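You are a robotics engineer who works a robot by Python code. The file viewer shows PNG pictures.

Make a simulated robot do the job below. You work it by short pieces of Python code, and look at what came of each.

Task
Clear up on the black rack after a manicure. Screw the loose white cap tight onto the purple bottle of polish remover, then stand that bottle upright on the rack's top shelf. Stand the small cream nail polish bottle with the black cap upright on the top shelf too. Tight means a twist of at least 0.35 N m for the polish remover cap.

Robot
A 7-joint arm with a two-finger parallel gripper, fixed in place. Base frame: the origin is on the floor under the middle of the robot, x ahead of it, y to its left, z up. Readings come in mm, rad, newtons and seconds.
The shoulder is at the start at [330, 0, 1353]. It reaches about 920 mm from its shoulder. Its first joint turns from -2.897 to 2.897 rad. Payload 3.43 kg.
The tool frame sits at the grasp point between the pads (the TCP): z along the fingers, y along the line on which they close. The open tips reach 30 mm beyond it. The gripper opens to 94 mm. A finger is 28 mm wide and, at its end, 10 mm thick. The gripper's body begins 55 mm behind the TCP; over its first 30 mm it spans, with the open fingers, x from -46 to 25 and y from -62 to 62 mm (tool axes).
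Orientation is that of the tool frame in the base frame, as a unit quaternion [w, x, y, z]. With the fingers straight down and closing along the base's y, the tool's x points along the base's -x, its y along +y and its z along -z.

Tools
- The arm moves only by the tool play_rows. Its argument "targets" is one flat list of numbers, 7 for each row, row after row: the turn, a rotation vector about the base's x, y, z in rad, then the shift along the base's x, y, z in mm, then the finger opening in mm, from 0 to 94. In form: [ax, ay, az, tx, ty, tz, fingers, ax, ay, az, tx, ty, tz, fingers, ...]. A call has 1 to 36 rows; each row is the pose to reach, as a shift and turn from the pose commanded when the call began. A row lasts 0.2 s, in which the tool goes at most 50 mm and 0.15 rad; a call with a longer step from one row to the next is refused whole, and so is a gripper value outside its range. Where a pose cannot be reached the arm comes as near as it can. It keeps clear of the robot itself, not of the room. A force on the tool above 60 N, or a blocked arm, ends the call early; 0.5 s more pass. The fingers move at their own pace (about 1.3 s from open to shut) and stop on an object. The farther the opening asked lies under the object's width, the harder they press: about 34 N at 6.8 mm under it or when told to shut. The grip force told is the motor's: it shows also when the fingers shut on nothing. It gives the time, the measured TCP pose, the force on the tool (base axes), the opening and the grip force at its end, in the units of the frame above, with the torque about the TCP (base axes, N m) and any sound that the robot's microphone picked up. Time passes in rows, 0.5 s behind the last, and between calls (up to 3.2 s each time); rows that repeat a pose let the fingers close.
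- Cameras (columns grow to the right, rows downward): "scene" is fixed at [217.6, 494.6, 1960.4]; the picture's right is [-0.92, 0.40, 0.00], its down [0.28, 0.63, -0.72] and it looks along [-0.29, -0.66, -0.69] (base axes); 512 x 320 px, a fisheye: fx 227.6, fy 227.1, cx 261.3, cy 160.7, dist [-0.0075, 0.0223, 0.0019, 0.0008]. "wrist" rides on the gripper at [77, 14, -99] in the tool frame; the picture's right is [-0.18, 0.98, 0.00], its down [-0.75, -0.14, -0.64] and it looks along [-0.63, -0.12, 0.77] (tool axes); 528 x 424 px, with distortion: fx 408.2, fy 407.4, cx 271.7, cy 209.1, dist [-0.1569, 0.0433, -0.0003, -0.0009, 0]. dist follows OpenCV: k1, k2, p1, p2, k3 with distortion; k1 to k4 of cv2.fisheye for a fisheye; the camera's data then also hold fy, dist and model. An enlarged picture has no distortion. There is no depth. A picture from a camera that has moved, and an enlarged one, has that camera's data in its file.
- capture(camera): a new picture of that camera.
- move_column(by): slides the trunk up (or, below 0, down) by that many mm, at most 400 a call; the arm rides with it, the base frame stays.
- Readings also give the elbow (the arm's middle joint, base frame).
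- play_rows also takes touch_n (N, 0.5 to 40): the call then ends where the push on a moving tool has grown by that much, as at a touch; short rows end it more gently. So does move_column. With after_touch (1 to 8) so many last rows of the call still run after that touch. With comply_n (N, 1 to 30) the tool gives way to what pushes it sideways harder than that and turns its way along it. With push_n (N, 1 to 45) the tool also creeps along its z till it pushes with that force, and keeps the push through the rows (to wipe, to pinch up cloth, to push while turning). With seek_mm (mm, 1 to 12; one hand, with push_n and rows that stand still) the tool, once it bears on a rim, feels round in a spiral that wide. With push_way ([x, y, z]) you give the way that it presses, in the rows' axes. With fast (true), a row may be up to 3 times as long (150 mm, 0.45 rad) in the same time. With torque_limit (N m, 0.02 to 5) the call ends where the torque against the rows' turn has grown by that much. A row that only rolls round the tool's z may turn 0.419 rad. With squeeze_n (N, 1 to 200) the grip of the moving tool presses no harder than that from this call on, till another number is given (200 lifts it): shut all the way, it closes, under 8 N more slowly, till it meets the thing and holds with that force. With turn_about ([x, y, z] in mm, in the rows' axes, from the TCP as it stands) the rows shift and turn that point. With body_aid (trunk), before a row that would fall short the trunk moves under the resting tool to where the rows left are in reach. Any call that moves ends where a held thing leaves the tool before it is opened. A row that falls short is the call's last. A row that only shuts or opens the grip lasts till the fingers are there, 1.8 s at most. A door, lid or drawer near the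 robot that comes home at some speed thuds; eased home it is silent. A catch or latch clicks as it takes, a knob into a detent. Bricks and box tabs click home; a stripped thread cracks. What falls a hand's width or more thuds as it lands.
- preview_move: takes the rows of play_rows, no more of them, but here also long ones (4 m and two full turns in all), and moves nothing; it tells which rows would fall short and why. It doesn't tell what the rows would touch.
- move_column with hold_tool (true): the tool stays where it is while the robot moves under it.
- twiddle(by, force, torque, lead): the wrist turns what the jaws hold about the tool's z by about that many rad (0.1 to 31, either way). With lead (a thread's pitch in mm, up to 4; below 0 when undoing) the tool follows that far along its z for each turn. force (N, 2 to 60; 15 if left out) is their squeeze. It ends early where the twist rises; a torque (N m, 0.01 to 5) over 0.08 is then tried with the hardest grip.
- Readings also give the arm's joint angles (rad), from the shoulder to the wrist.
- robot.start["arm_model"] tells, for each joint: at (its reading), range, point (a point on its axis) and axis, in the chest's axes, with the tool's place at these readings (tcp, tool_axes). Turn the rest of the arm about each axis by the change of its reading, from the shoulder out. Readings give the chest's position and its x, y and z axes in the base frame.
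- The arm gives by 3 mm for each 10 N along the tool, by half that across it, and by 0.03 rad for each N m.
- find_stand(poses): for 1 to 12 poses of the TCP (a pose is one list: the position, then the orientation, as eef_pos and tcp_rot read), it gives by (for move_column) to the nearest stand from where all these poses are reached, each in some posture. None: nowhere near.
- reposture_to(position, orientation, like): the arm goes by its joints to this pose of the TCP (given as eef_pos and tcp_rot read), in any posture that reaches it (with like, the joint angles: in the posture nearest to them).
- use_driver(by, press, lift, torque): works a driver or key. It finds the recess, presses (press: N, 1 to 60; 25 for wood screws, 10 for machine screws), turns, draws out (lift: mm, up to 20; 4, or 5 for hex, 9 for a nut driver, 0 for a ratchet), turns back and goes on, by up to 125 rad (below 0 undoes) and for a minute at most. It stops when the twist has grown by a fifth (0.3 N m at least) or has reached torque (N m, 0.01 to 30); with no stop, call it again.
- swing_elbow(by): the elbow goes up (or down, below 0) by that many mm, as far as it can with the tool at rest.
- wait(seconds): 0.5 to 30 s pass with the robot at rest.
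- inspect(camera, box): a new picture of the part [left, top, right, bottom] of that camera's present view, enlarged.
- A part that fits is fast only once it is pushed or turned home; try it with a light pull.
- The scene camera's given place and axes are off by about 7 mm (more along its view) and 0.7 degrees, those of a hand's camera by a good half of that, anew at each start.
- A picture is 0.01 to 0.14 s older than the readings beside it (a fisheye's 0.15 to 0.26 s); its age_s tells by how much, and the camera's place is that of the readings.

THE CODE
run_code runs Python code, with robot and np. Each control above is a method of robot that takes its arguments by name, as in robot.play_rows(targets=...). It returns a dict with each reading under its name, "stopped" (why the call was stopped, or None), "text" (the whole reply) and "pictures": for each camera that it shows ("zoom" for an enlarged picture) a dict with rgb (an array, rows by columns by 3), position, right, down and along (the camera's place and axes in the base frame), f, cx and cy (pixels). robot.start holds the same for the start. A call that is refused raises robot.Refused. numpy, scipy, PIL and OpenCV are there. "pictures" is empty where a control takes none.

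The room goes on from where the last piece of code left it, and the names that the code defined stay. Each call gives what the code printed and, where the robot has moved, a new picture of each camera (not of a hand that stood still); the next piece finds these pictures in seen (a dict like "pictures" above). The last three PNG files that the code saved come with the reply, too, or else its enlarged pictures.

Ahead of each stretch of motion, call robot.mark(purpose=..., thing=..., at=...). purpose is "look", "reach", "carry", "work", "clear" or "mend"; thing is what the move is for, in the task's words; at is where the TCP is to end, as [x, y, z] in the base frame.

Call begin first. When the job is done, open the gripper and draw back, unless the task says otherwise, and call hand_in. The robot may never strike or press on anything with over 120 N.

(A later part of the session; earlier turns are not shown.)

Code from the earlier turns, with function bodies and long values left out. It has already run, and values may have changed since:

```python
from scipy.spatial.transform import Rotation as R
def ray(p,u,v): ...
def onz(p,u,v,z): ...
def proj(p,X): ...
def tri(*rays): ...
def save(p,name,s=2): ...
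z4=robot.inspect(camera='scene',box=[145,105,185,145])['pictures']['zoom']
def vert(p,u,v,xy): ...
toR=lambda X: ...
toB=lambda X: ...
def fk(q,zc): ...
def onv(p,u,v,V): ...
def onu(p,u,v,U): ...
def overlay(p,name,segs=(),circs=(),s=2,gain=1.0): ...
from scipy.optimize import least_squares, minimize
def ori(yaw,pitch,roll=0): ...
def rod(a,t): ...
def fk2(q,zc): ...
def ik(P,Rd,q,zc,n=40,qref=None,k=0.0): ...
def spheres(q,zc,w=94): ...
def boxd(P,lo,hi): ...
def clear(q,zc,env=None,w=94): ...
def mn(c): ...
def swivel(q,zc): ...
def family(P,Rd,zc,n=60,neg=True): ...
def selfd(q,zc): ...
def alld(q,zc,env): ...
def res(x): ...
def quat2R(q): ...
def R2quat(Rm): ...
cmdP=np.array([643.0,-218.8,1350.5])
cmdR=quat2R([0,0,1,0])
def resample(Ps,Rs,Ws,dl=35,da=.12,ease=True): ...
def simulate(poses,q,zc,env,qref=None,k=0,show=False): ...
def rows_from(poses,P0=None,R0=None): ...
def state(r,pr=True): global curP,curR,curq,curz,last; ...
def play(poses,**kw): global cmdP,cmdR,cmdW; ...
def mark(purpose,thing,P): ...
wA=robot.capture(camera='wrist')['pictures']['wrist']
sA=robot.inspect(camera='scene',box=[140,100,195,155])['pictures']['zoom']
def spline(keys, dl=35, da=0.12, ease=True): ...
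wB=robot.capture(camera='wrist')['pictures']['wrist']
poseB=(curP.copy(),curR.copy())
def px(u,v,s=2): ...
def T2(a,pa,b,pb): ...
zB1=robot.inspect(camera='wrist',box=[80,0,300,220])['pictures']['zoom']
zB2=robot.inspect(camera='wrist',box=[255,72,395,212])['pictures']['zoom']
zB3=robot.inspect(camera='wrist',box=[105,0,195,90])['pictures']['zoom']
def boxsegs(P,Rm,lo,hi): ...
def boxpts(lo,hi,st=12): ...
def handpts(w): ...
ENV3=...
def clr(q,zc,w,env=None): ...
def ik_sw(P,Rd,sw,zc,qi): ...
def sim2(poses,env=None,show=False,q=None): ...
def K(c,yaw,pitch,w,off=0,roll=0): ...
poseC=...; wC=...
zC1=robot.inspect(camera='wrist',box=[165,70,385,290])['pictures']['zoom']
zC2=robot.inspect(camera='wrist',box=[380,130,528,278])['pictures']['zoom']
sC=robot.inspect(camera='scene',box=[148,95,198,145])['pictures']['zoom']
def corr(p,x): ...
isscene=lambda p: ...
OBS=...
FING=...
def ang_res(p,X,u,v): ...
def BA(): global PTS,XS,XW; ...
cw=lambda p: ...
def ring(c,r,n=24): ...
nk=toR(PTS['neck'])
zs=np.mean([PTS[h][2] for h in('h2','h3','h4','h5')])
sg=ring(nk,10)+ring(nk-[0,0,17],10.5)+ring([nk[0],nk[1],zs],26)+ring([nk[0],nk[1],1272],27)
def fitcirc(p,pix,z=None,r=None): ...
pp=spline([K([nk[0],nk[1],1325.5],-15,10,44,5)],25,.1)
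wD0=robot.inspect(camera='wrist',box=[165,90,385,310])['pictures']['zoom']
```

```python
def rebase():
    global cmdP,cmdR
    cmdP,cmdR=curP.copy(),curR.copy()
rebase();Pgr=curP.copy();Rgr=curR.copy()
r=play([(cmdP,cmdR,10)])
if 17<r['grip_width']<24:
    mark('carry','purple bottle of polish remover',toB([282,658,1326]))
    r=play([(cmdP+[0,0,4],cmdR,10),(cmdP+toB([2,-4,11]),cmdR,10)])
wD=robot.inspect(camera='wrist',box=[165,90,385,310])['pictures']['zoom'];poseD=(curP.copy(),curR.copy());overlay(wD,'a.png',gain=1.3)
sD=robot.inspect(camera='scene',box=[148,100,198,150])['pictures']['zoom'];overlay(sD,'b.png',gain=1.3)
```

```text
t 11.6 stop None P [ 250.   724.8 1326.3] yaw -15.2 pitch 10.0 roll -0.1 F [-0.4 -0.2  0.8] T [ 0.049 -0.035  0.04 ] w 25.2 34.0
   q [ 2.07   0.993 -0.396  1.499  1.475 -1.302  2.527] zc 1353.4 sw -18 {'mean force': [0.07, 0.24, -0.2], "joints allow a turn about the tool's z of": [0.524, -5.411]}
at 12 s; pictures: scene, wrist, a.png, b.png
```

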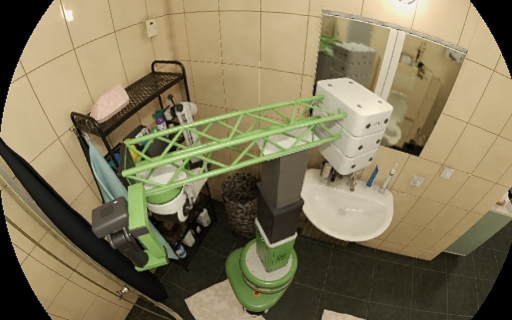

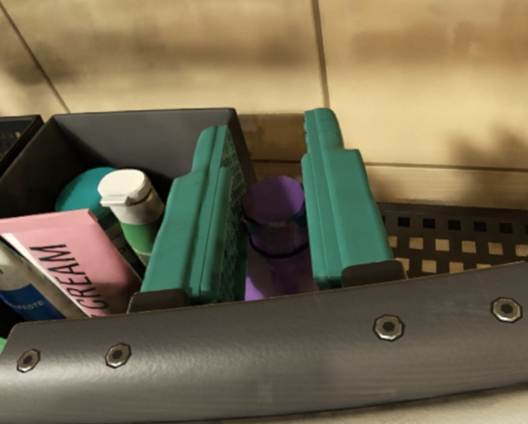

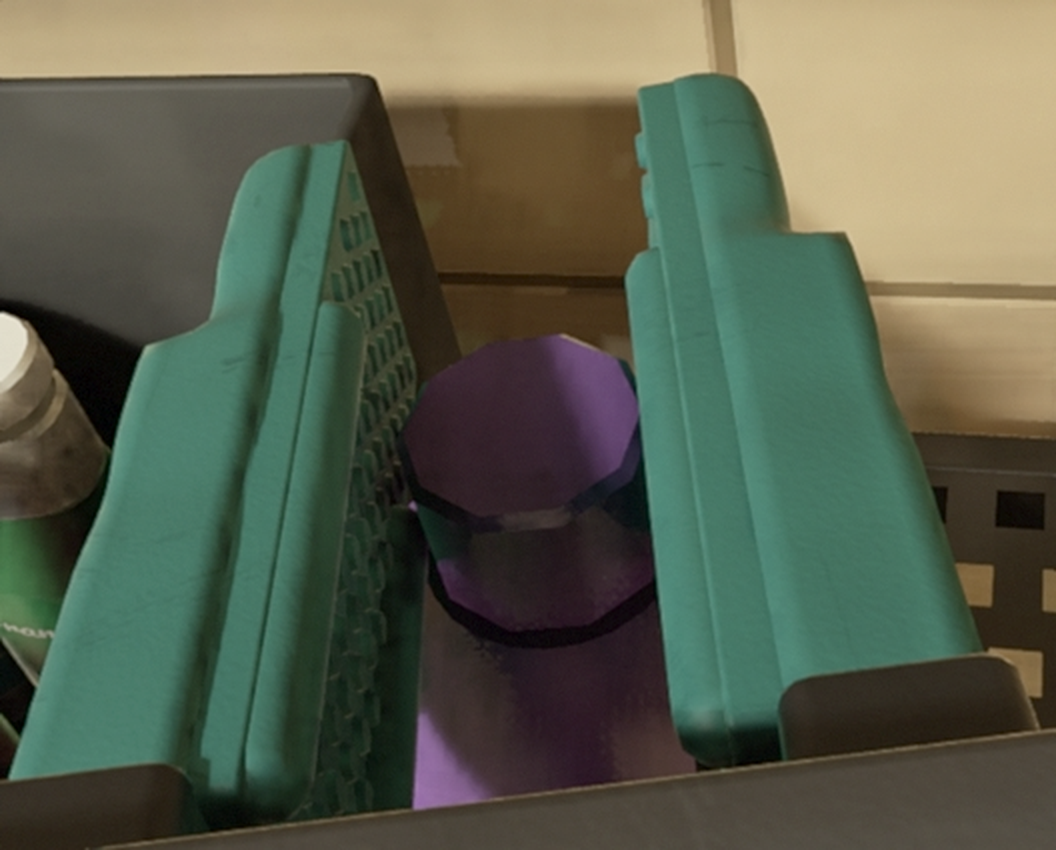

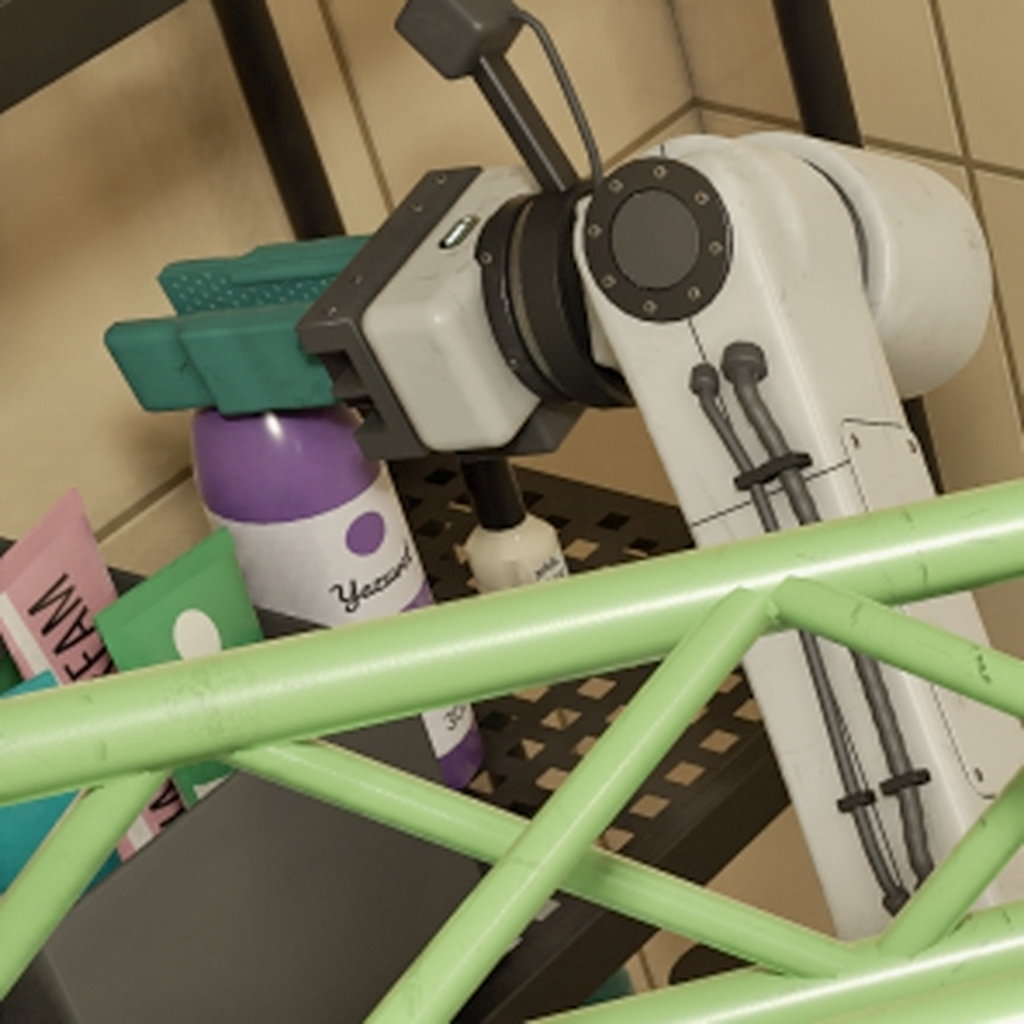

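```python
def intool(p,pose,u,v,axis,val):
    o,d=ray(cw(p),*px(u,v));P,Rm=pose;o=Rm.T@(o-P);d=Rm.T@d;return o+d*(val-o[axis])/d[axis]
print('rail end',intool(wD,poseD,335,301,0,14),intool(wD,poseD,640,252,0,14),intool(wD,poseD,627,290,0,12),intool(wD,poseD,418,600,0,-13))
Pgr=curP.copy();Rgr=curR.copy()
mark('carry','purple bottle of polish remover',toB([282,658,1326]))
rebase()
r=play([(cmdP+[0,0,4],cmdR,10),(cmdP+toB([2,-4,11]),cmdR,10)])
wE=robot.inspect(camera='wrist',box=[165,90,385,310])['pictures']['zoom'];overlay(wE,'a.png',gain=1.3)
sE=robot.inspect(camera='scene',box=[148,100,198,150])['pictures']['zoom'];overlay(sE,'b.png',gain=1.3)
```

```text
rail end [ 14.    -12.112   1.469] [14.    11.66   1.269] [12.    10.273 -0.521] [-13.    -11.606  -4.704]
t 12.5 stop None P [ 251.6  718.3 1337.6] yaw -15.1 pitch 10.0 roll -0.1 F [-0.6 -0.5 -3.2] T [ 0.     0.014 -0.03 ] w 25.2 33.9
   q [ 2.077  1.009 -0.387  1.504  1.478 -1.318  2.546] zc 1353.4 sw -18 {"joints allow a turn about the tool's z of": [0.349, -5.411]}
at 12 s; pictures: scene, wrist, a.png, b.png
```

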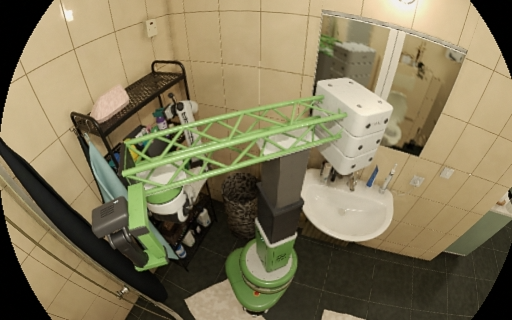

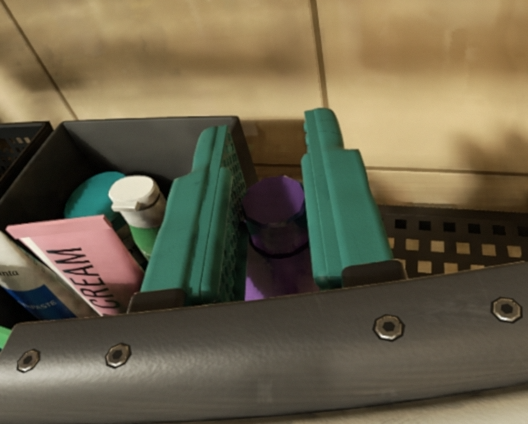

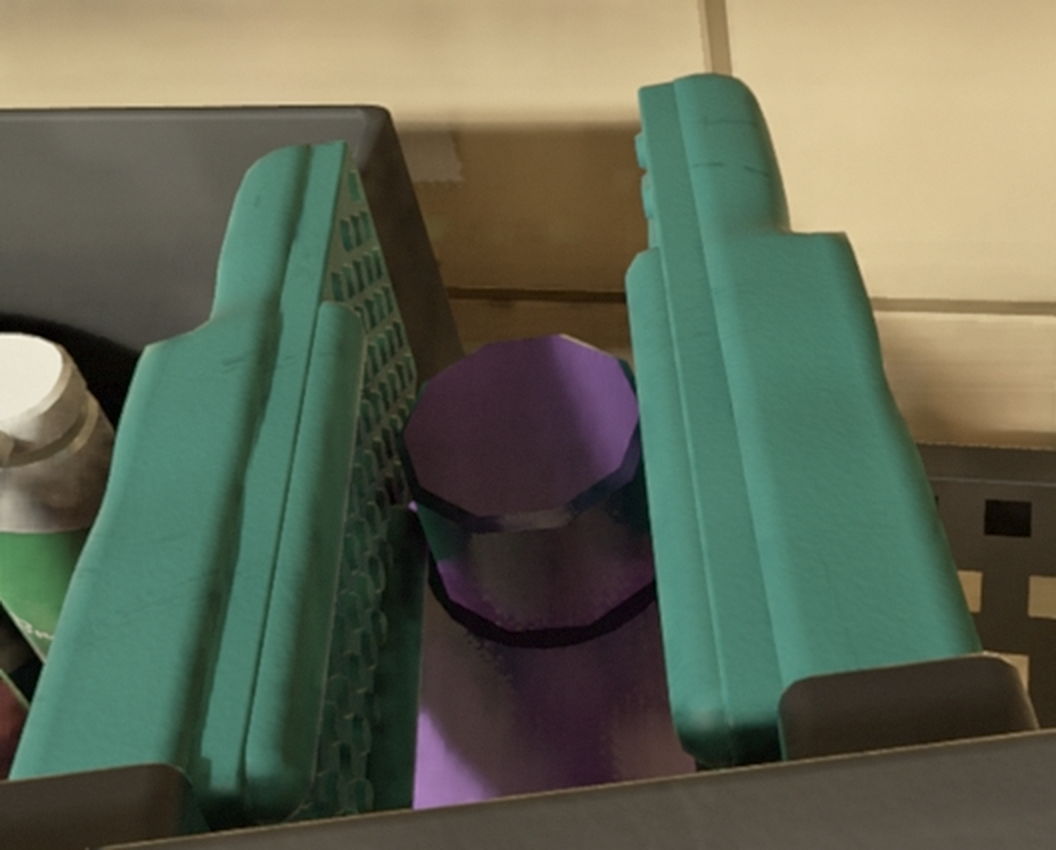

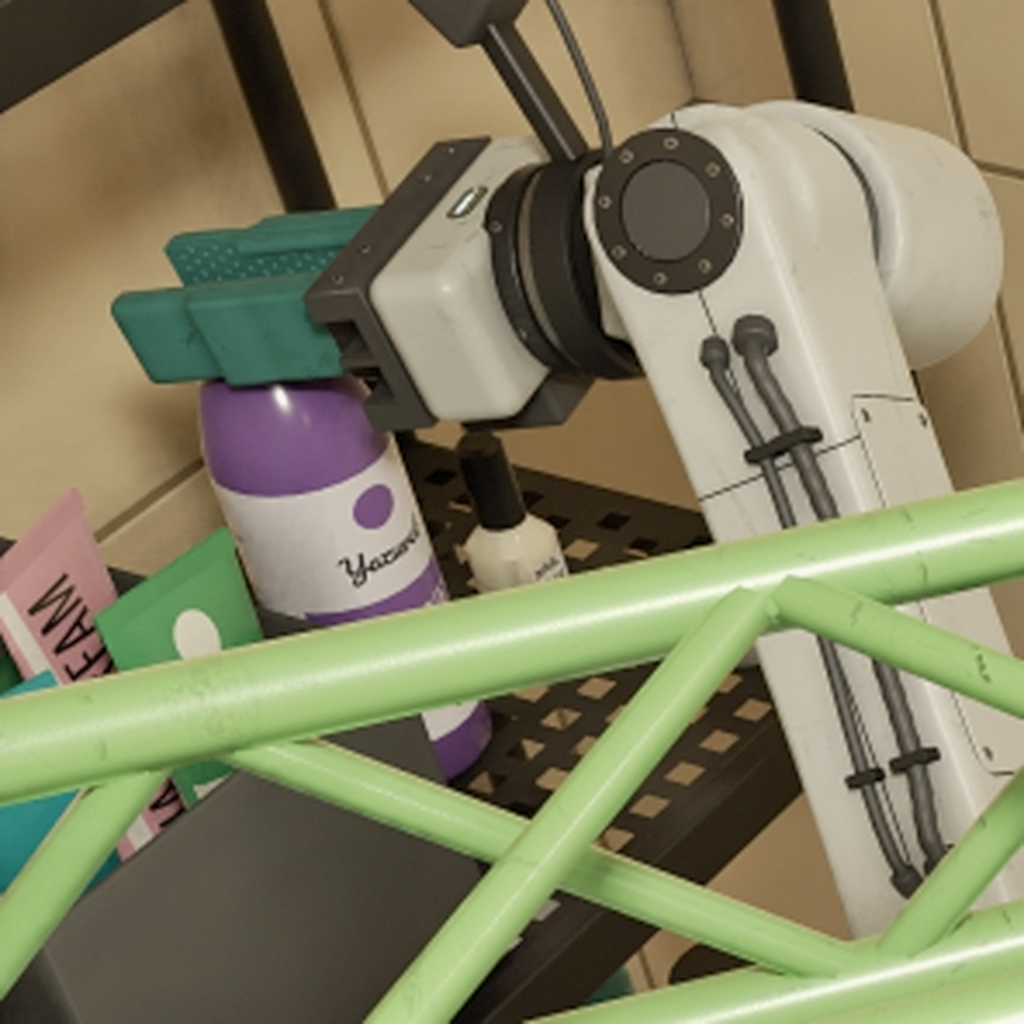

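```python
rebase()
pp=spline([K([274,675,1338],-12,10,10,2.3),K([282,661,1331],-10,10,10,2.3)],20,.1)
r=play(pp);rebase()
r=play([(cmdP+[0,0,-d],cmdR,10) for d in(2,3.5,4.7,5.6)],touch_n=3.5)
wF=robot.inspect(camera='wrist',box=[165,90,385,310])['pictures']['zoom'];poseF=(curP.copy(),curR.copy());overlay(wF,'a.png',gain=1.3)
sF=robot.inspect(camera='scene',box=[148,100,198,150])['pictures']['zoom'];overlay(sF,'b.png',gain=1.3)
```

```text
t 13.8 stop None P [ 284.7  659.3 1331.9] yaw -10.0 pitch 10.1 roll 0.0 F [ 0.2 -0.6 -2.7] T [ 0.014 -0.028  0.03 ] w 25.2 33.8
   q [ 2.178  0.965 -0.368  1.578  1.464 -1.349  2.574] zc 1352.5 sw -16 {"joints allow a turn about the tool's z of": [0.349, -5.585]}
t 15.0 stop None P [ 283.3  658.5 1326. ] yaw -10.0 pitch 10.0 roll -0.2 F [-0.3  0.6 -1.1] T [ 0.071 -0.085  0.02 ] w 25.2 33.8
   q [ 2.18   0.951 -0.367  1.587  1.461 -1.347  2.566] zc 1352.6 sw -16 {"joints allow a turn about the tool's z of": [0.349, -5.585]}
at 15 s; pictures: scene, wrist, a.png, b.png
```

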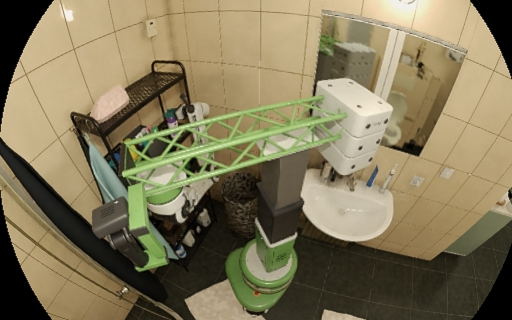

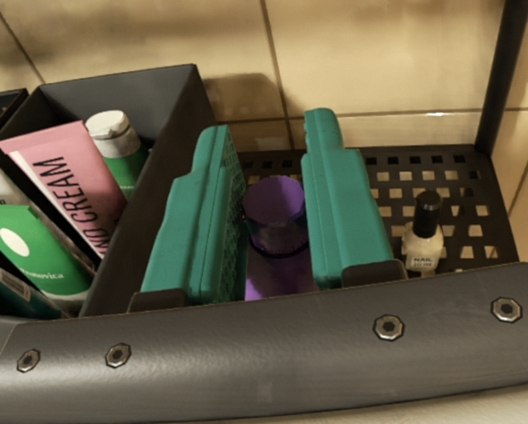

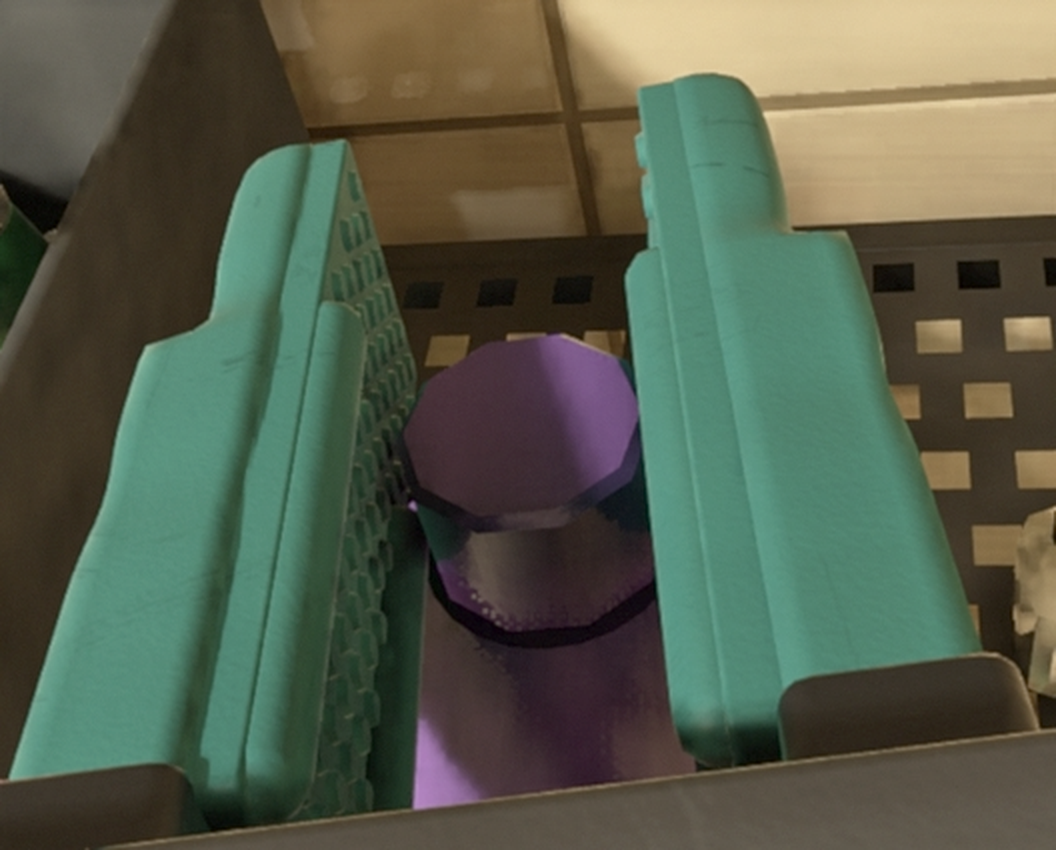

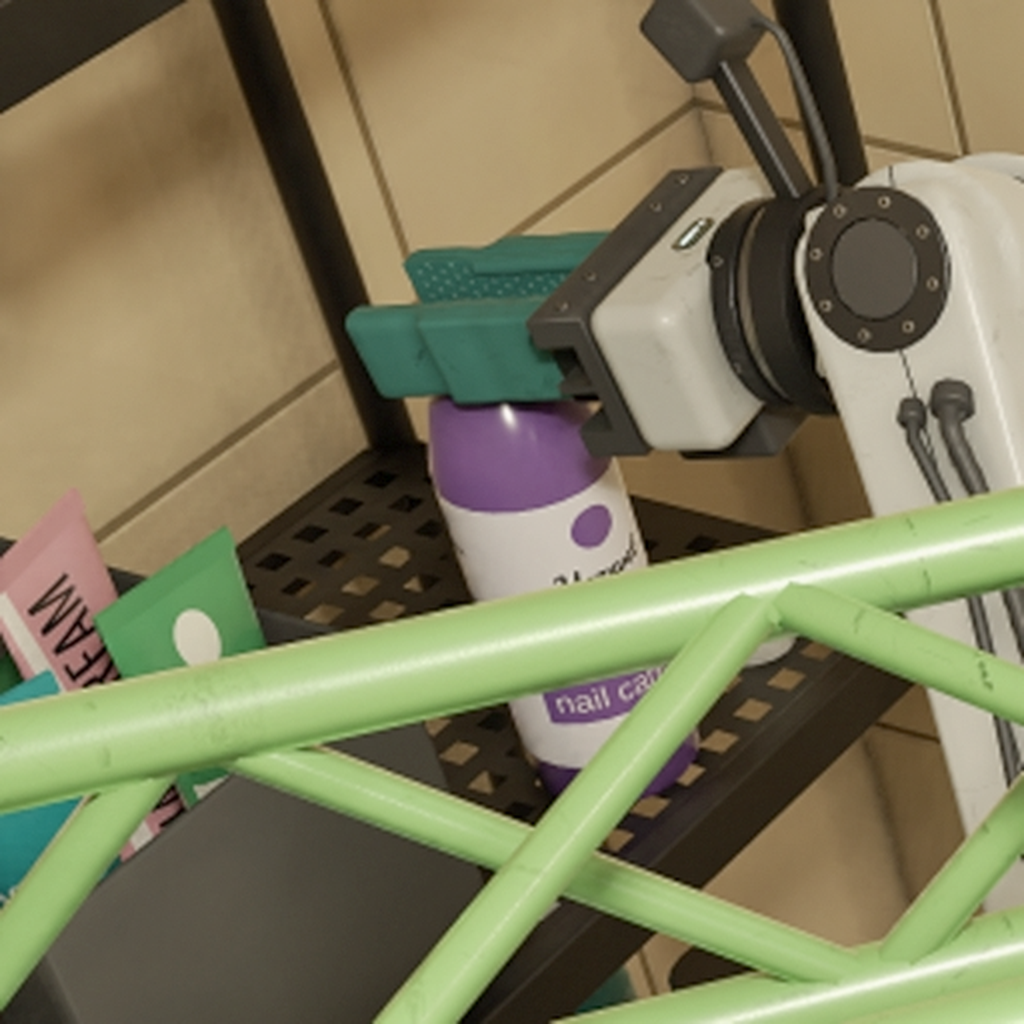

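```python
mark('clear','purple bottle of polish remover',toB([293,605,1330]))
rebase();r=play([(cmdP,cmdR,44)])
wG=robot.inspect(camera='wrist',box=[165,90,385,310])['pictures']['zoom'];poseG=(curP.copy(),curR.copy())
sG=robot.inspect(camera='scene',box=[148,100,198,150])['pictures']['zoom']
ENV3['postR']=([418,616,0],[445,646,1620])
ENV4=dict(ENV3,bottle=([255,633,1150],[311,689,1292]),neck=([272,650,1290],[294,672,1326]))
rebase()
pp=spline([K([293,607,1333],-10,10,44),K([335,578,1280],-5,10,44),K([360.7,661,1169+12],0,10,44,14+62)],35,.12)
s=sim2(pp,ENV4,True);pv=robot.preview_move(targets=rows_from(pp))['text'];print(s,pv)
if s[3][0]>5 and pv.startswith('every'):
    mark('reach','loose white cap',toB([360.7,647,1171.5]))
    r=play(pp)
    wH=robot.inspect(camera='wrist',box=[165,60,385,280])['pictures']['zoom'];poseH=(curP.copy(),curR.copy())
    overlay(wG,'a.png',gain=1.3);overlay(cw(wH),'b.png',ring([360.7,661,1150],15.4)+ring([360.7,661,1174],13.4),gain=1.2)
```

```text
t 15.8 stop None P [ 282.1  659.6 1324.8] yaw -10.1 pitch 10.1 roll 0.1 F [ 0.  -0.7 -0.5] T [-0.035  0.035 -0.01 ] w 44.4 0.0
   q [ 2.178  0.951 -0.367  1.583  1.461 -1.349  2.567] zc 1352.5 sw -16 {'mean force': [0.15, -0.09, 0.19], "joints allow a turn about the tool's z of": [0.349, -5.585]}
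0 [ 2.2   0.94 -0.36  1.61  1.48 -1.37  2.58] [ 283.  644. 1329.] -16 ('neck', (6, 'hand')) 0.0
1 [ 2.25  0.94 -0.34  1.63  1.51 -1.42  2.58] [ 289.  614. 1333.] -15 ('neck', (12, 'hand')) 0.0
2 [ 2.28  0.93 -0.33  1.6   1.51 -1.43  2.54] [ 309.  593. 1323.] -14 ('bottle', (20, 'hand')) 0.0
3 [ 2.29  0.91 -0.32  1.56  1.5  -1.42  2.48] [ 326.  582. 1299.] -14 ('bottle', (24, 'hand')) 0.0
4 [ 2.3   0.87 -0.32  1.53  1.48 -1.39  2.43] [ 339.  578. 1270.] -13 ('bottle', (25, 'hand')) 0.0
5 [ 2.3   0.84 -0.33  1.5   1.45 -1.36  2.37] [ 348.  579. 1240.] -13 ('bottle', (24, 'hand')) 0.0
6 [ 2.29  0.81 -0.33  1.45  1.43 -1.32  2.31] [ 357.  583. 1209.] -12 ('bottle', (23, 'hand')) 0.0
7 [ 2.28  0.8  -0.33  1.43  1.43 -1.29  2.28] [ 361.  586. 1194.] -12 ('bottle', (23, 'hand')) 0.0
(8, array([ 2.28,  0.8 , -0.33,  1.43,  1.43, -1.29,  2.28]), -12, (6, 0, ('neck', (6, 'hand')))) every row is in reach
t 18.6 stop None P [ 362.2  586.9 1194.7] yaw 0.2 pitch 9.8 roll 0.1 F [-0.6 -0.8  0.1] T [-0.014 -0.    -0.01 ] w 44.4 0.0
   q [ 2.281  0.805 -0.335  1.421  1.433 -1.29   2.281] zc 1352.9 sw -13 {"joints allow a turn about the tool's z of": [0.698, -5.236]}
at 19 s; pictures: scene, wrist, a.png, b.png
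```

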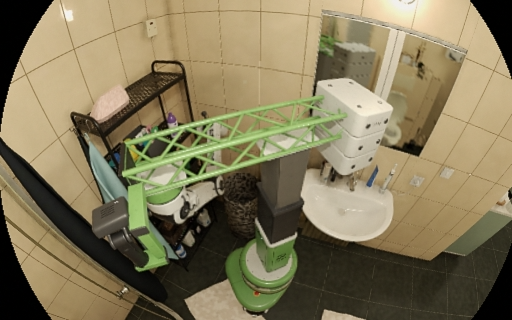

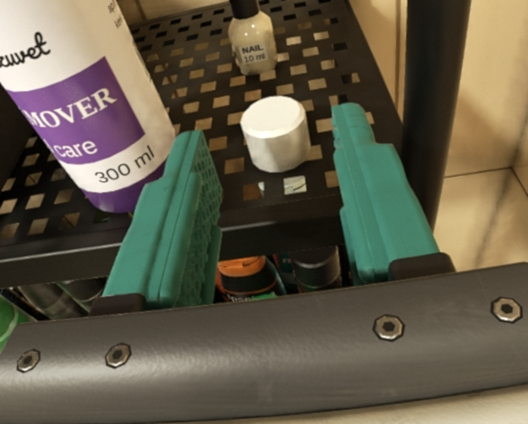

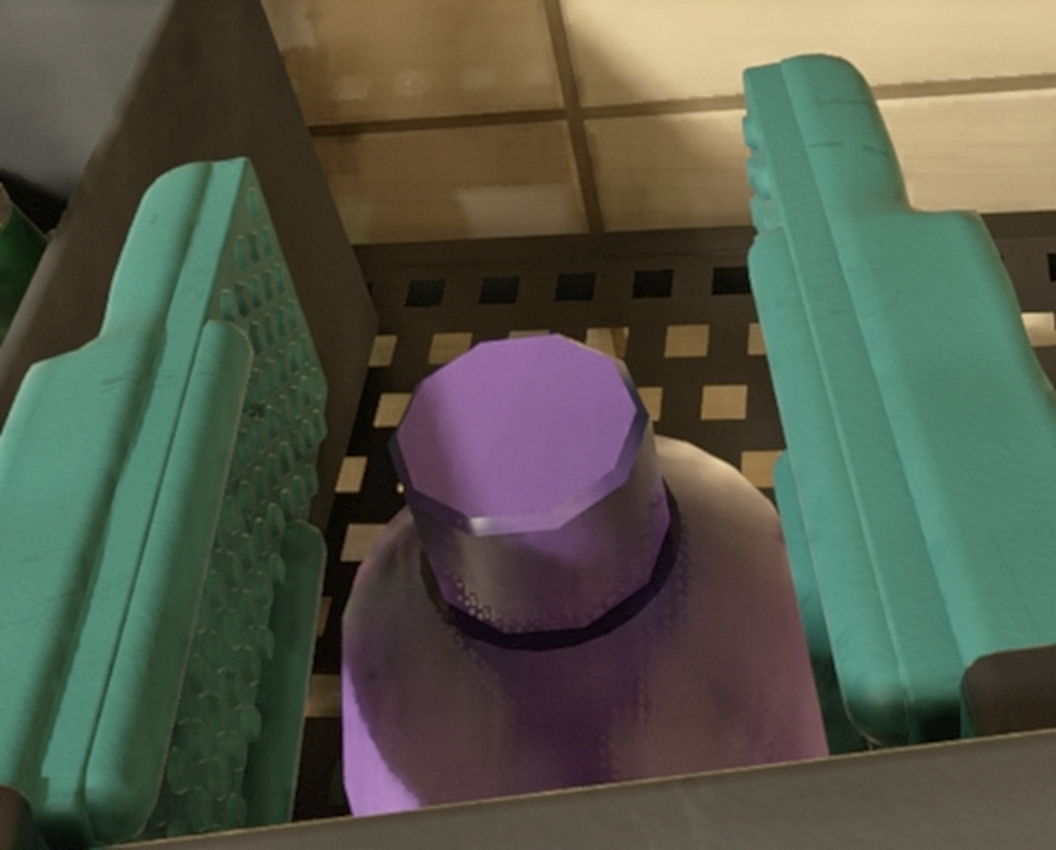

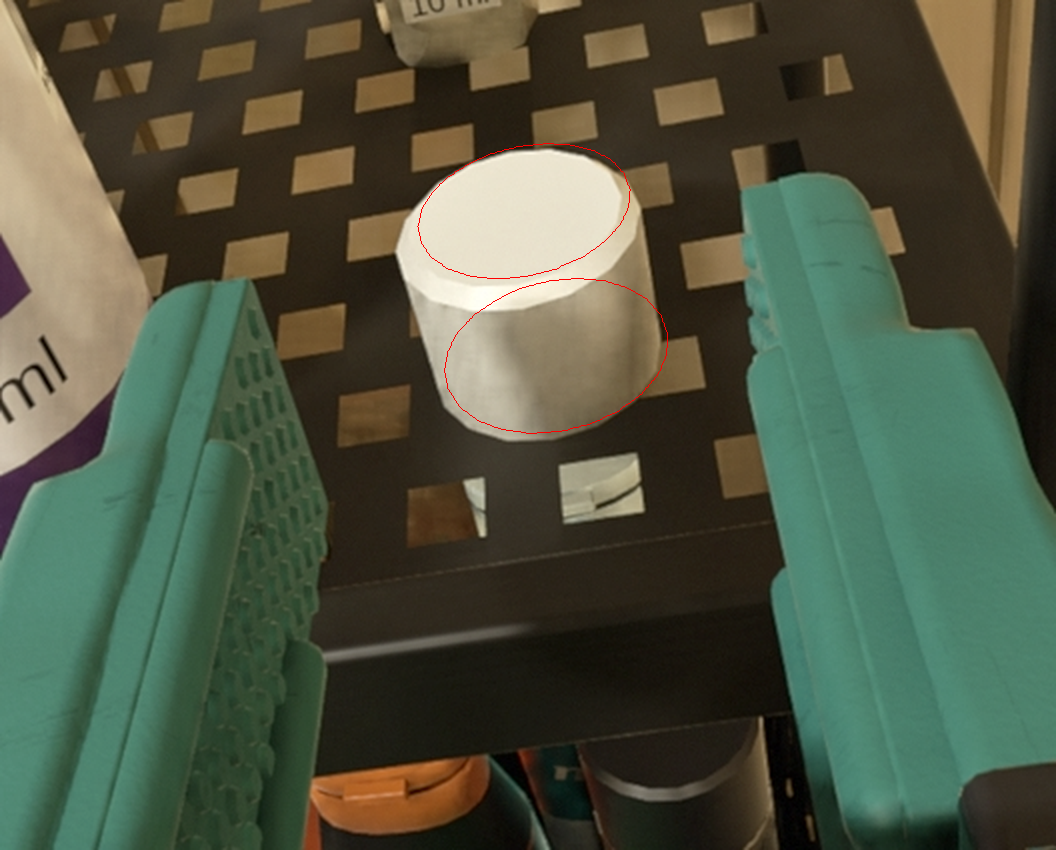

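```python
wH0=seen['wrist']
X,e=tri(ray(cw(wH),*px(519,212)),ray(cw(zB2),*px(638,597)));print('cap top',toR(X),e)
print(fitcirc(cw(wH),[(443,403),(463,426),(497,439),(538,441),(583,431),(625,409),(653,380),(662,345)],1150),toR(onz(cw(wH),*px(519,212),1174)))
print('neck G',toR(onz(cw(wG),*px(519,425),1325.4)),'neck D0',toR(onz(cw(wD0),*px(515,424),1325.4)))
cp=toR(onz(cw(wH),*px(519,212),1174))
rebase()
pp=spline([K([cp[0],cp[1],1173],0,10,44,14+25),K([cp[0],cp[1],1169.5],0,10,44,14)],22,.1)
print(sim2(pp,ENV4))
r=play(pp)
wI=robot.inspect(camera='wrist',box=[165,90,385,310])['pictures']['zoom'];poseI=(curP.copy(),curR.copy())
overlay(cw(wI),'a.png',ring([cp[0],cp[1],1150],15.4)+ring([cp[0],cp[1],1174],13.4),gain=1.2)
```

```text
cap top [ 360.331  659.448 1174.996] [np.float64(0.2516135111604297), np.float64(0.25161351116028347)]
(array([359.55, 659.99,  15.6 ]), np.float64(0.16)) [ 360.159  660.413 1174.   ]
neck G [ 282.747  658.917 1325.4  ] neck D0 [ 249.037  725.979 1325.4  ]
(4, array([ 2.18,  0.83, -0.36,  1.3 ,  1.41, -1.18,  2.22]), -14, (3, 3, ('mid', (3, 'hand'))))
t 19.8 stop None P [ 358.8  644.7 1172.7] yaw -0.0 pitch 10.2 roll -0.1 F [ 0.4  0.1 -0.2] T [ 0.     0.014 -0.01 ] w 44.4 0.1
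   q [ 2.175  0.829 -0.342  1.306  1.398 -1.194  2.225] zc 1352.9 sw -13 {"joints allow a turn about the tool's z of": [0.698, -5.236]}
at 20 s; pictures: scene, wrist, a.png
```

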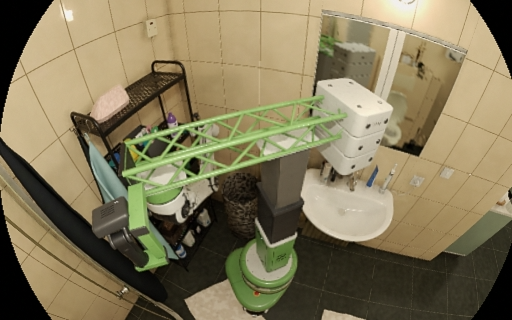

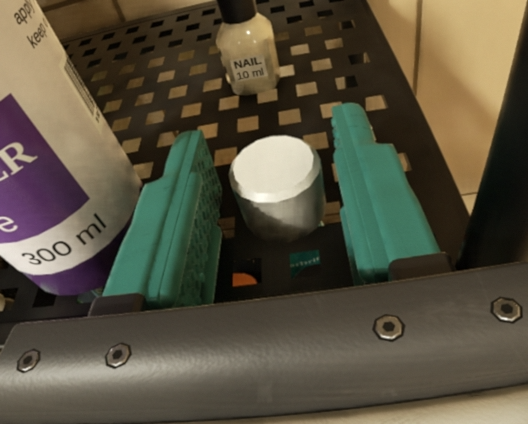

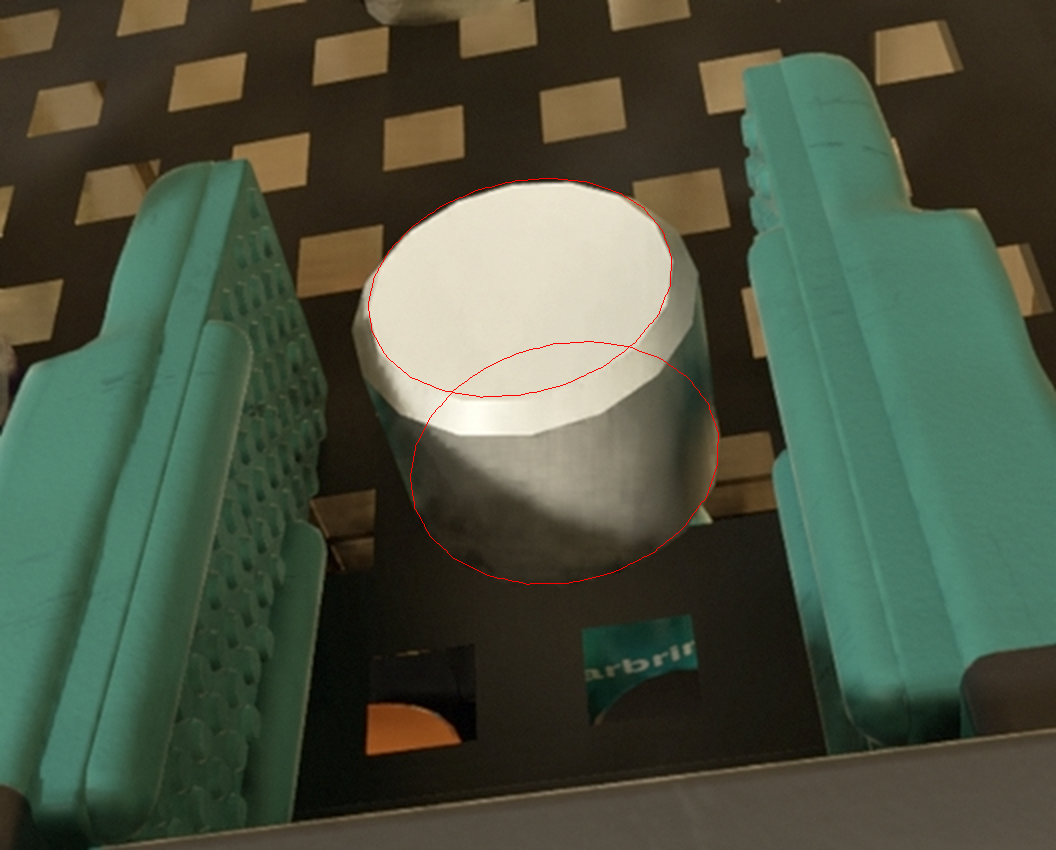

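```python
r=play([(cmdP,cmdR,15)])
wJ=robot.inspect(camera='wrist',box=[165,90,385,310])['pictures']['zoom'];poseJ=(curP.copy(),curR.copy())
overlay(cw(wJ),'a.png',gain=1.2)
NK=np.array([282.9,658.7,1325.4])
del ENV4['neck']
for y0 in(-30,-35,-40):
    pp=spline([K([358,658,1230],0,10,31,16),K([335,657,1335],-10,10,31,16),K([305,658,1360],-22,10,31,16),K([NK[0],NK[1],1355],y0,10,31,16),K([NK[0],NK[1],1330],y0,10,31,16),K([NK[0],NK[1],1330],0,10,31,16),K([NK[0],NK[1],1330],50,10,31,16)],40,.13)
    print(y0,sim2(pp,ENV4,y0==-35),robot.preview_move(targets=rows_from(pp))['text'])
```

```text
t 20.8 stop None P [ 358.8  644.7 1172.7] yaw -0.1 pitch 10.2 roll -0.2 F [-0.1  1.1  0.7] T [ 0.014 -0.028  0.01 ] w 30.9 33.9
   q [ 2.175  0.829 -0.342  1.306  1.398 -1.192  2.225] zc 1352.9 sw -13 {'mean force': [0.07, 0.16, 0.11], "joints allow a turn about the tool's z of": [0.698, -5.236]}
-30 (20, array([ 1.27,  0.75,  0.33,  1.95, -0.18, -1.25,  3.  ]), 21, (4, 3, ('bottle', (4, 'hand')))) every row is in reach
0 [ 2.18  0.85 -0.34  1.33  1.39 -1.2   2.27] [ 360.  645. 1191.] -13 ('postR', (21, 'hand')) 0.0
1 [ 2.18  0.88 -0.34  1.38  1.38 -1.22  2.35] [ 358.  642. 1230.] -13 ('bottle', (15, 'hand')) 0.0
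2 [ 2.19  0.95 -0.33  1.37  1.43 -1.29  2.38] [ 354.  641. 1269.] -14 ('bottle', (10, 'hand')) 0.0
3 [ 2.18  1.02 -0.32  1.35  1.48 -1.34  2.41] [ 347.  641. 1308.] -15 ('bottle', (4, 'hand')) 0.0
4 [ 2.18  1.09 -0.31  1.31  1.55 -1.42  2.42] [ 335.  642. 1342.] -16 ('postR', (24, 'hand')) 0.0
5 [ 2.17  1.15 -0.3   1.24  1.65 -1.51  2.37] [ 318.  643. 1360.] -17 ('postR', (32, 'hand')) 0.0
6 [ 2.15  1.2  -0.29  1.15  1.73 -1.61  2.31] [ 303.  644. 1362.] -18 ('top', (28, 'cam')) 0.0
7 [ 2.12  1.25 -0.28  1.02  1.8  -1.71  2.22] [ 292.  646. 1359.] -19 ('top', (21, 'cam')) 0.0
8 [ 2.12  1.22 -0.29  1.02  1.79 -1.71  2.18] [ 292.  646. 1333.] -19 ('bottle', (22, 'hand')) 0.0
9 [ 2.16  1.12 -0.31  1.23  1.73 -1.59  2.3 ] [ 291.  645. 1333.] -18 ('bottle', (22, 'hand')) 0.0
10 [ 2.18  1.04 -0.33  1.41  1.64 -1.48  2.42] [ 289.  645. 1333.] -17 ('bottle', (22, 'hand')) 0.0
11 [ 2.2   0.97 -0.36  1.56  1.52 -1.39  2.54] [ 286.  644. 1333.] -16 ('bottle', (22, 'hand')) 0.0
12 [ 2.21  0.91 -0.39  1.69  1.38 -1.31  2.66] [ 284.  643. 1333.] -16 ('bottle', (22, 'hand')) 0.0
13 [ 2.21  0.86 -0.42  1.79  1.21 -1.25  2.79] [ 282.  643. 1333.] -15 ('bottle', (22, 'hand')) 0.0
14 [ 2.2   0.82 -0.45  1.88  1.03 -1.21  2.91] [ 281.  643. 1333.] -14 ('bottle', (22, 'hand')) 0.0
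15 [ 2.11  0.77 -0.39  1.94  0.82 -1.23  3.  ] [ 279.  644. 1333.] -10 ('bottle', (22, 'hand')) 0.0
16 [ 1.87  0.72 -0.15  1.97  0.57 -1.31  2.99] [ 277.  644. 1333.] 1 ('bottle', (22, 'hand')) 0.0
17 [ 1.7   0.71 -0.02  1.99  0.36 -1.33  3.  ] [ 275.  645. 1333.] 7 ('bottle', (22, 'hand')) 0.0
18 [ 1.53  0.71  0.12  1.99  0.14 -1.32  3.  ] [ 273.  646. 1333.] 13 ('bottle', (22, 'hand')) 0.0
19 [ 1.36  0.74  0.26  1.97 -0.08 -1.28  3.  ] [ 272.  648. 1333.] 18 ('tubes', (14, 'hand')) 0.0
20 [ 1.27  0.75  0.33  1.95 -0.18 -1.25  3.  ] [ 271.  649. 1333.] 21 ('tubes', (8, 'hand')) 0.0
-35 (21, array([ 1.27,  0.75,  0.33,  1.95, -0.18, -1.25,  3.  ]), 21, (4, 3, ('bottle', (4, 'hand')))) every row is in reach
-40 (22, array([ 1.27,  0.75,  0.33,  1.95, -0.18, -1.25,  3.  ]), 21, (4, 3, ('bottle', (4, 'hand')))) every row is in reach
at 21 s; pictures: scene, wrist, a.png
```

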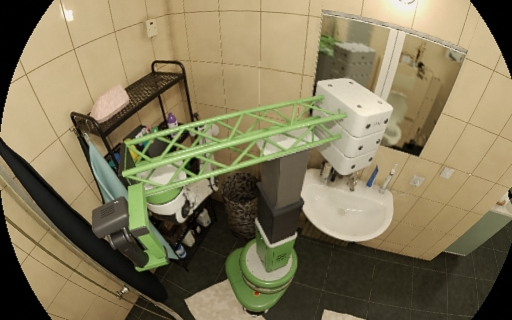

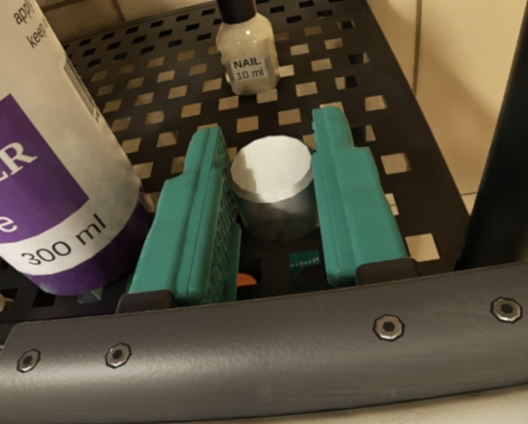

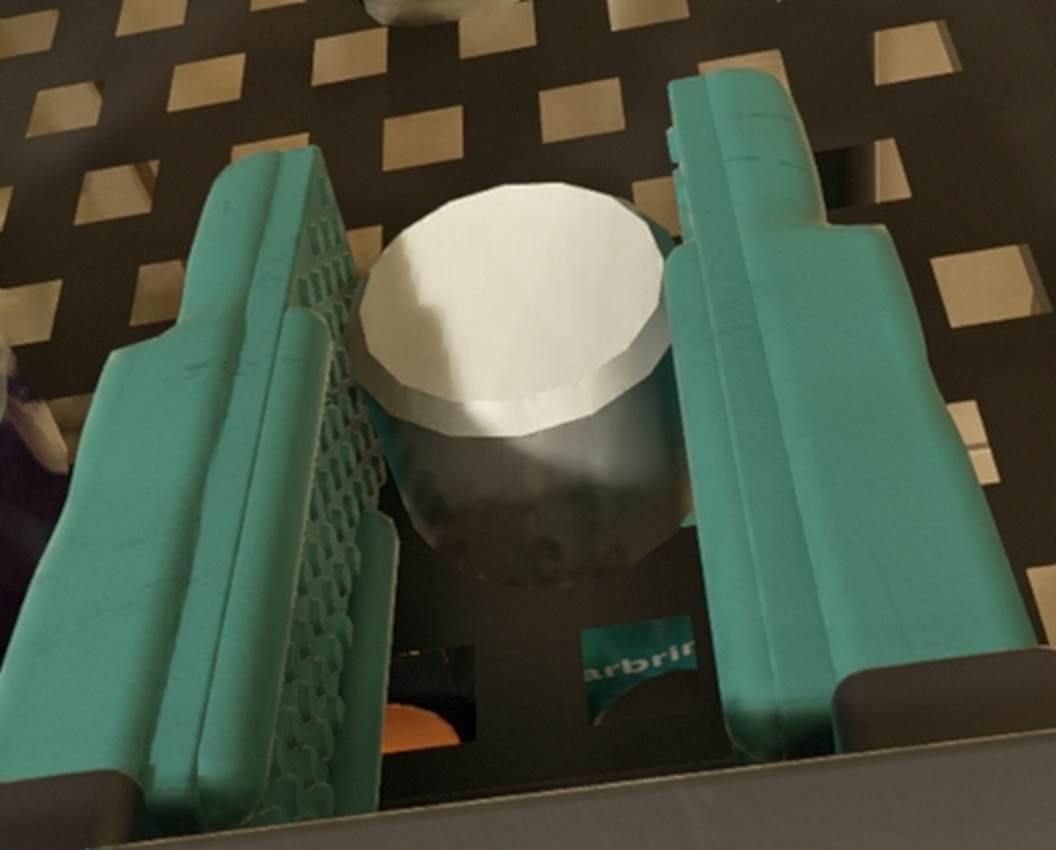

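```python
ct=onz(cw(wJ),*px(511,292),1174.3);capT=poseJ[1].T@(ct-poseJ[0]);print('cap top in tool',capT,toR(ct))
capT[1]=0
def KC(c,yaw,w,pitch=10,t=None):
    Rd=ori(yaw,pitch);return (toB(c)-Rd@(capT if t is None else t),Rd,w)
rebase();cmdR=ori(0,10);cmdW=31
pp=spline([KC([360,660,1230],0,31),KC([354,659,1325],-6,31),KC([320,659,1368],-22,31),KC([NK[0],NK[1],1358],-38,31)],36,.12)
s=sim2(pp,ENV4);print(s)
pp=[(a,b,15) for a,b,c in pp]
mark('carry','loose white cap',KC([NK[0],NK[1],1336],-38,31)[0])
r=play(pp)
wK=robot.inspect(camera='wrist',box=[165,90,385,310])['pictures']['zoom'];poseK=(curP.copy(),curR.copy())
sK=robot.inspect(camera='scene',box=[152,100,194,142])['pictures']['zoom']
def bottle_rings(c): return ring(c,10)+ring(c-[0,0,16.5],12)+ring([c[0],c[1],1271],28)+ring([c[0],c[1],1150],27)
cc=toR(curP+curR@capT);print('cap top',cc)
overlay(cw(wK),'a.png',bottle_rings(NK)+ring(cc,13.4),gain=1.3);overlay(cw(sK),'b.png',bottle_rings(NK)+ring(cc-[0,0,24.3],15.5),gain=1.3)
overlay(cw(wG),'c.png',bottle_rings(NK),gain=1.3)
```

```text
cap top in tool [ 4.089  0.908 13.698] [ 359.669  658.947 1174.3  ]
(10, array([ 2.09,  1.32, -0.27,  0.85,  1.82, -1.79,  2.12]), -21, (12, 5, ('postR', (12, 'hand'))))
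t 24.0 stop None P [ 293.1  647.5 1355.2] yaw -38.1 pitch 10.1 roll -0.2 F [-0.5 -0.8  0.6] T [ 0.014 -0.014 -0.02 ] w 30.9 33.2
   q [ 2.086  1.332 -0.269  0.838  1.813 -1.798  2.112] zc 1352.9 sw -21 {"joints allow a turn about the tool's z of": [0.873, -5.061]}
cap top [ 284.326  658.671 1356.813]
at 24 s; pictures: scene, wrist, a.png, b.png, c.png
```

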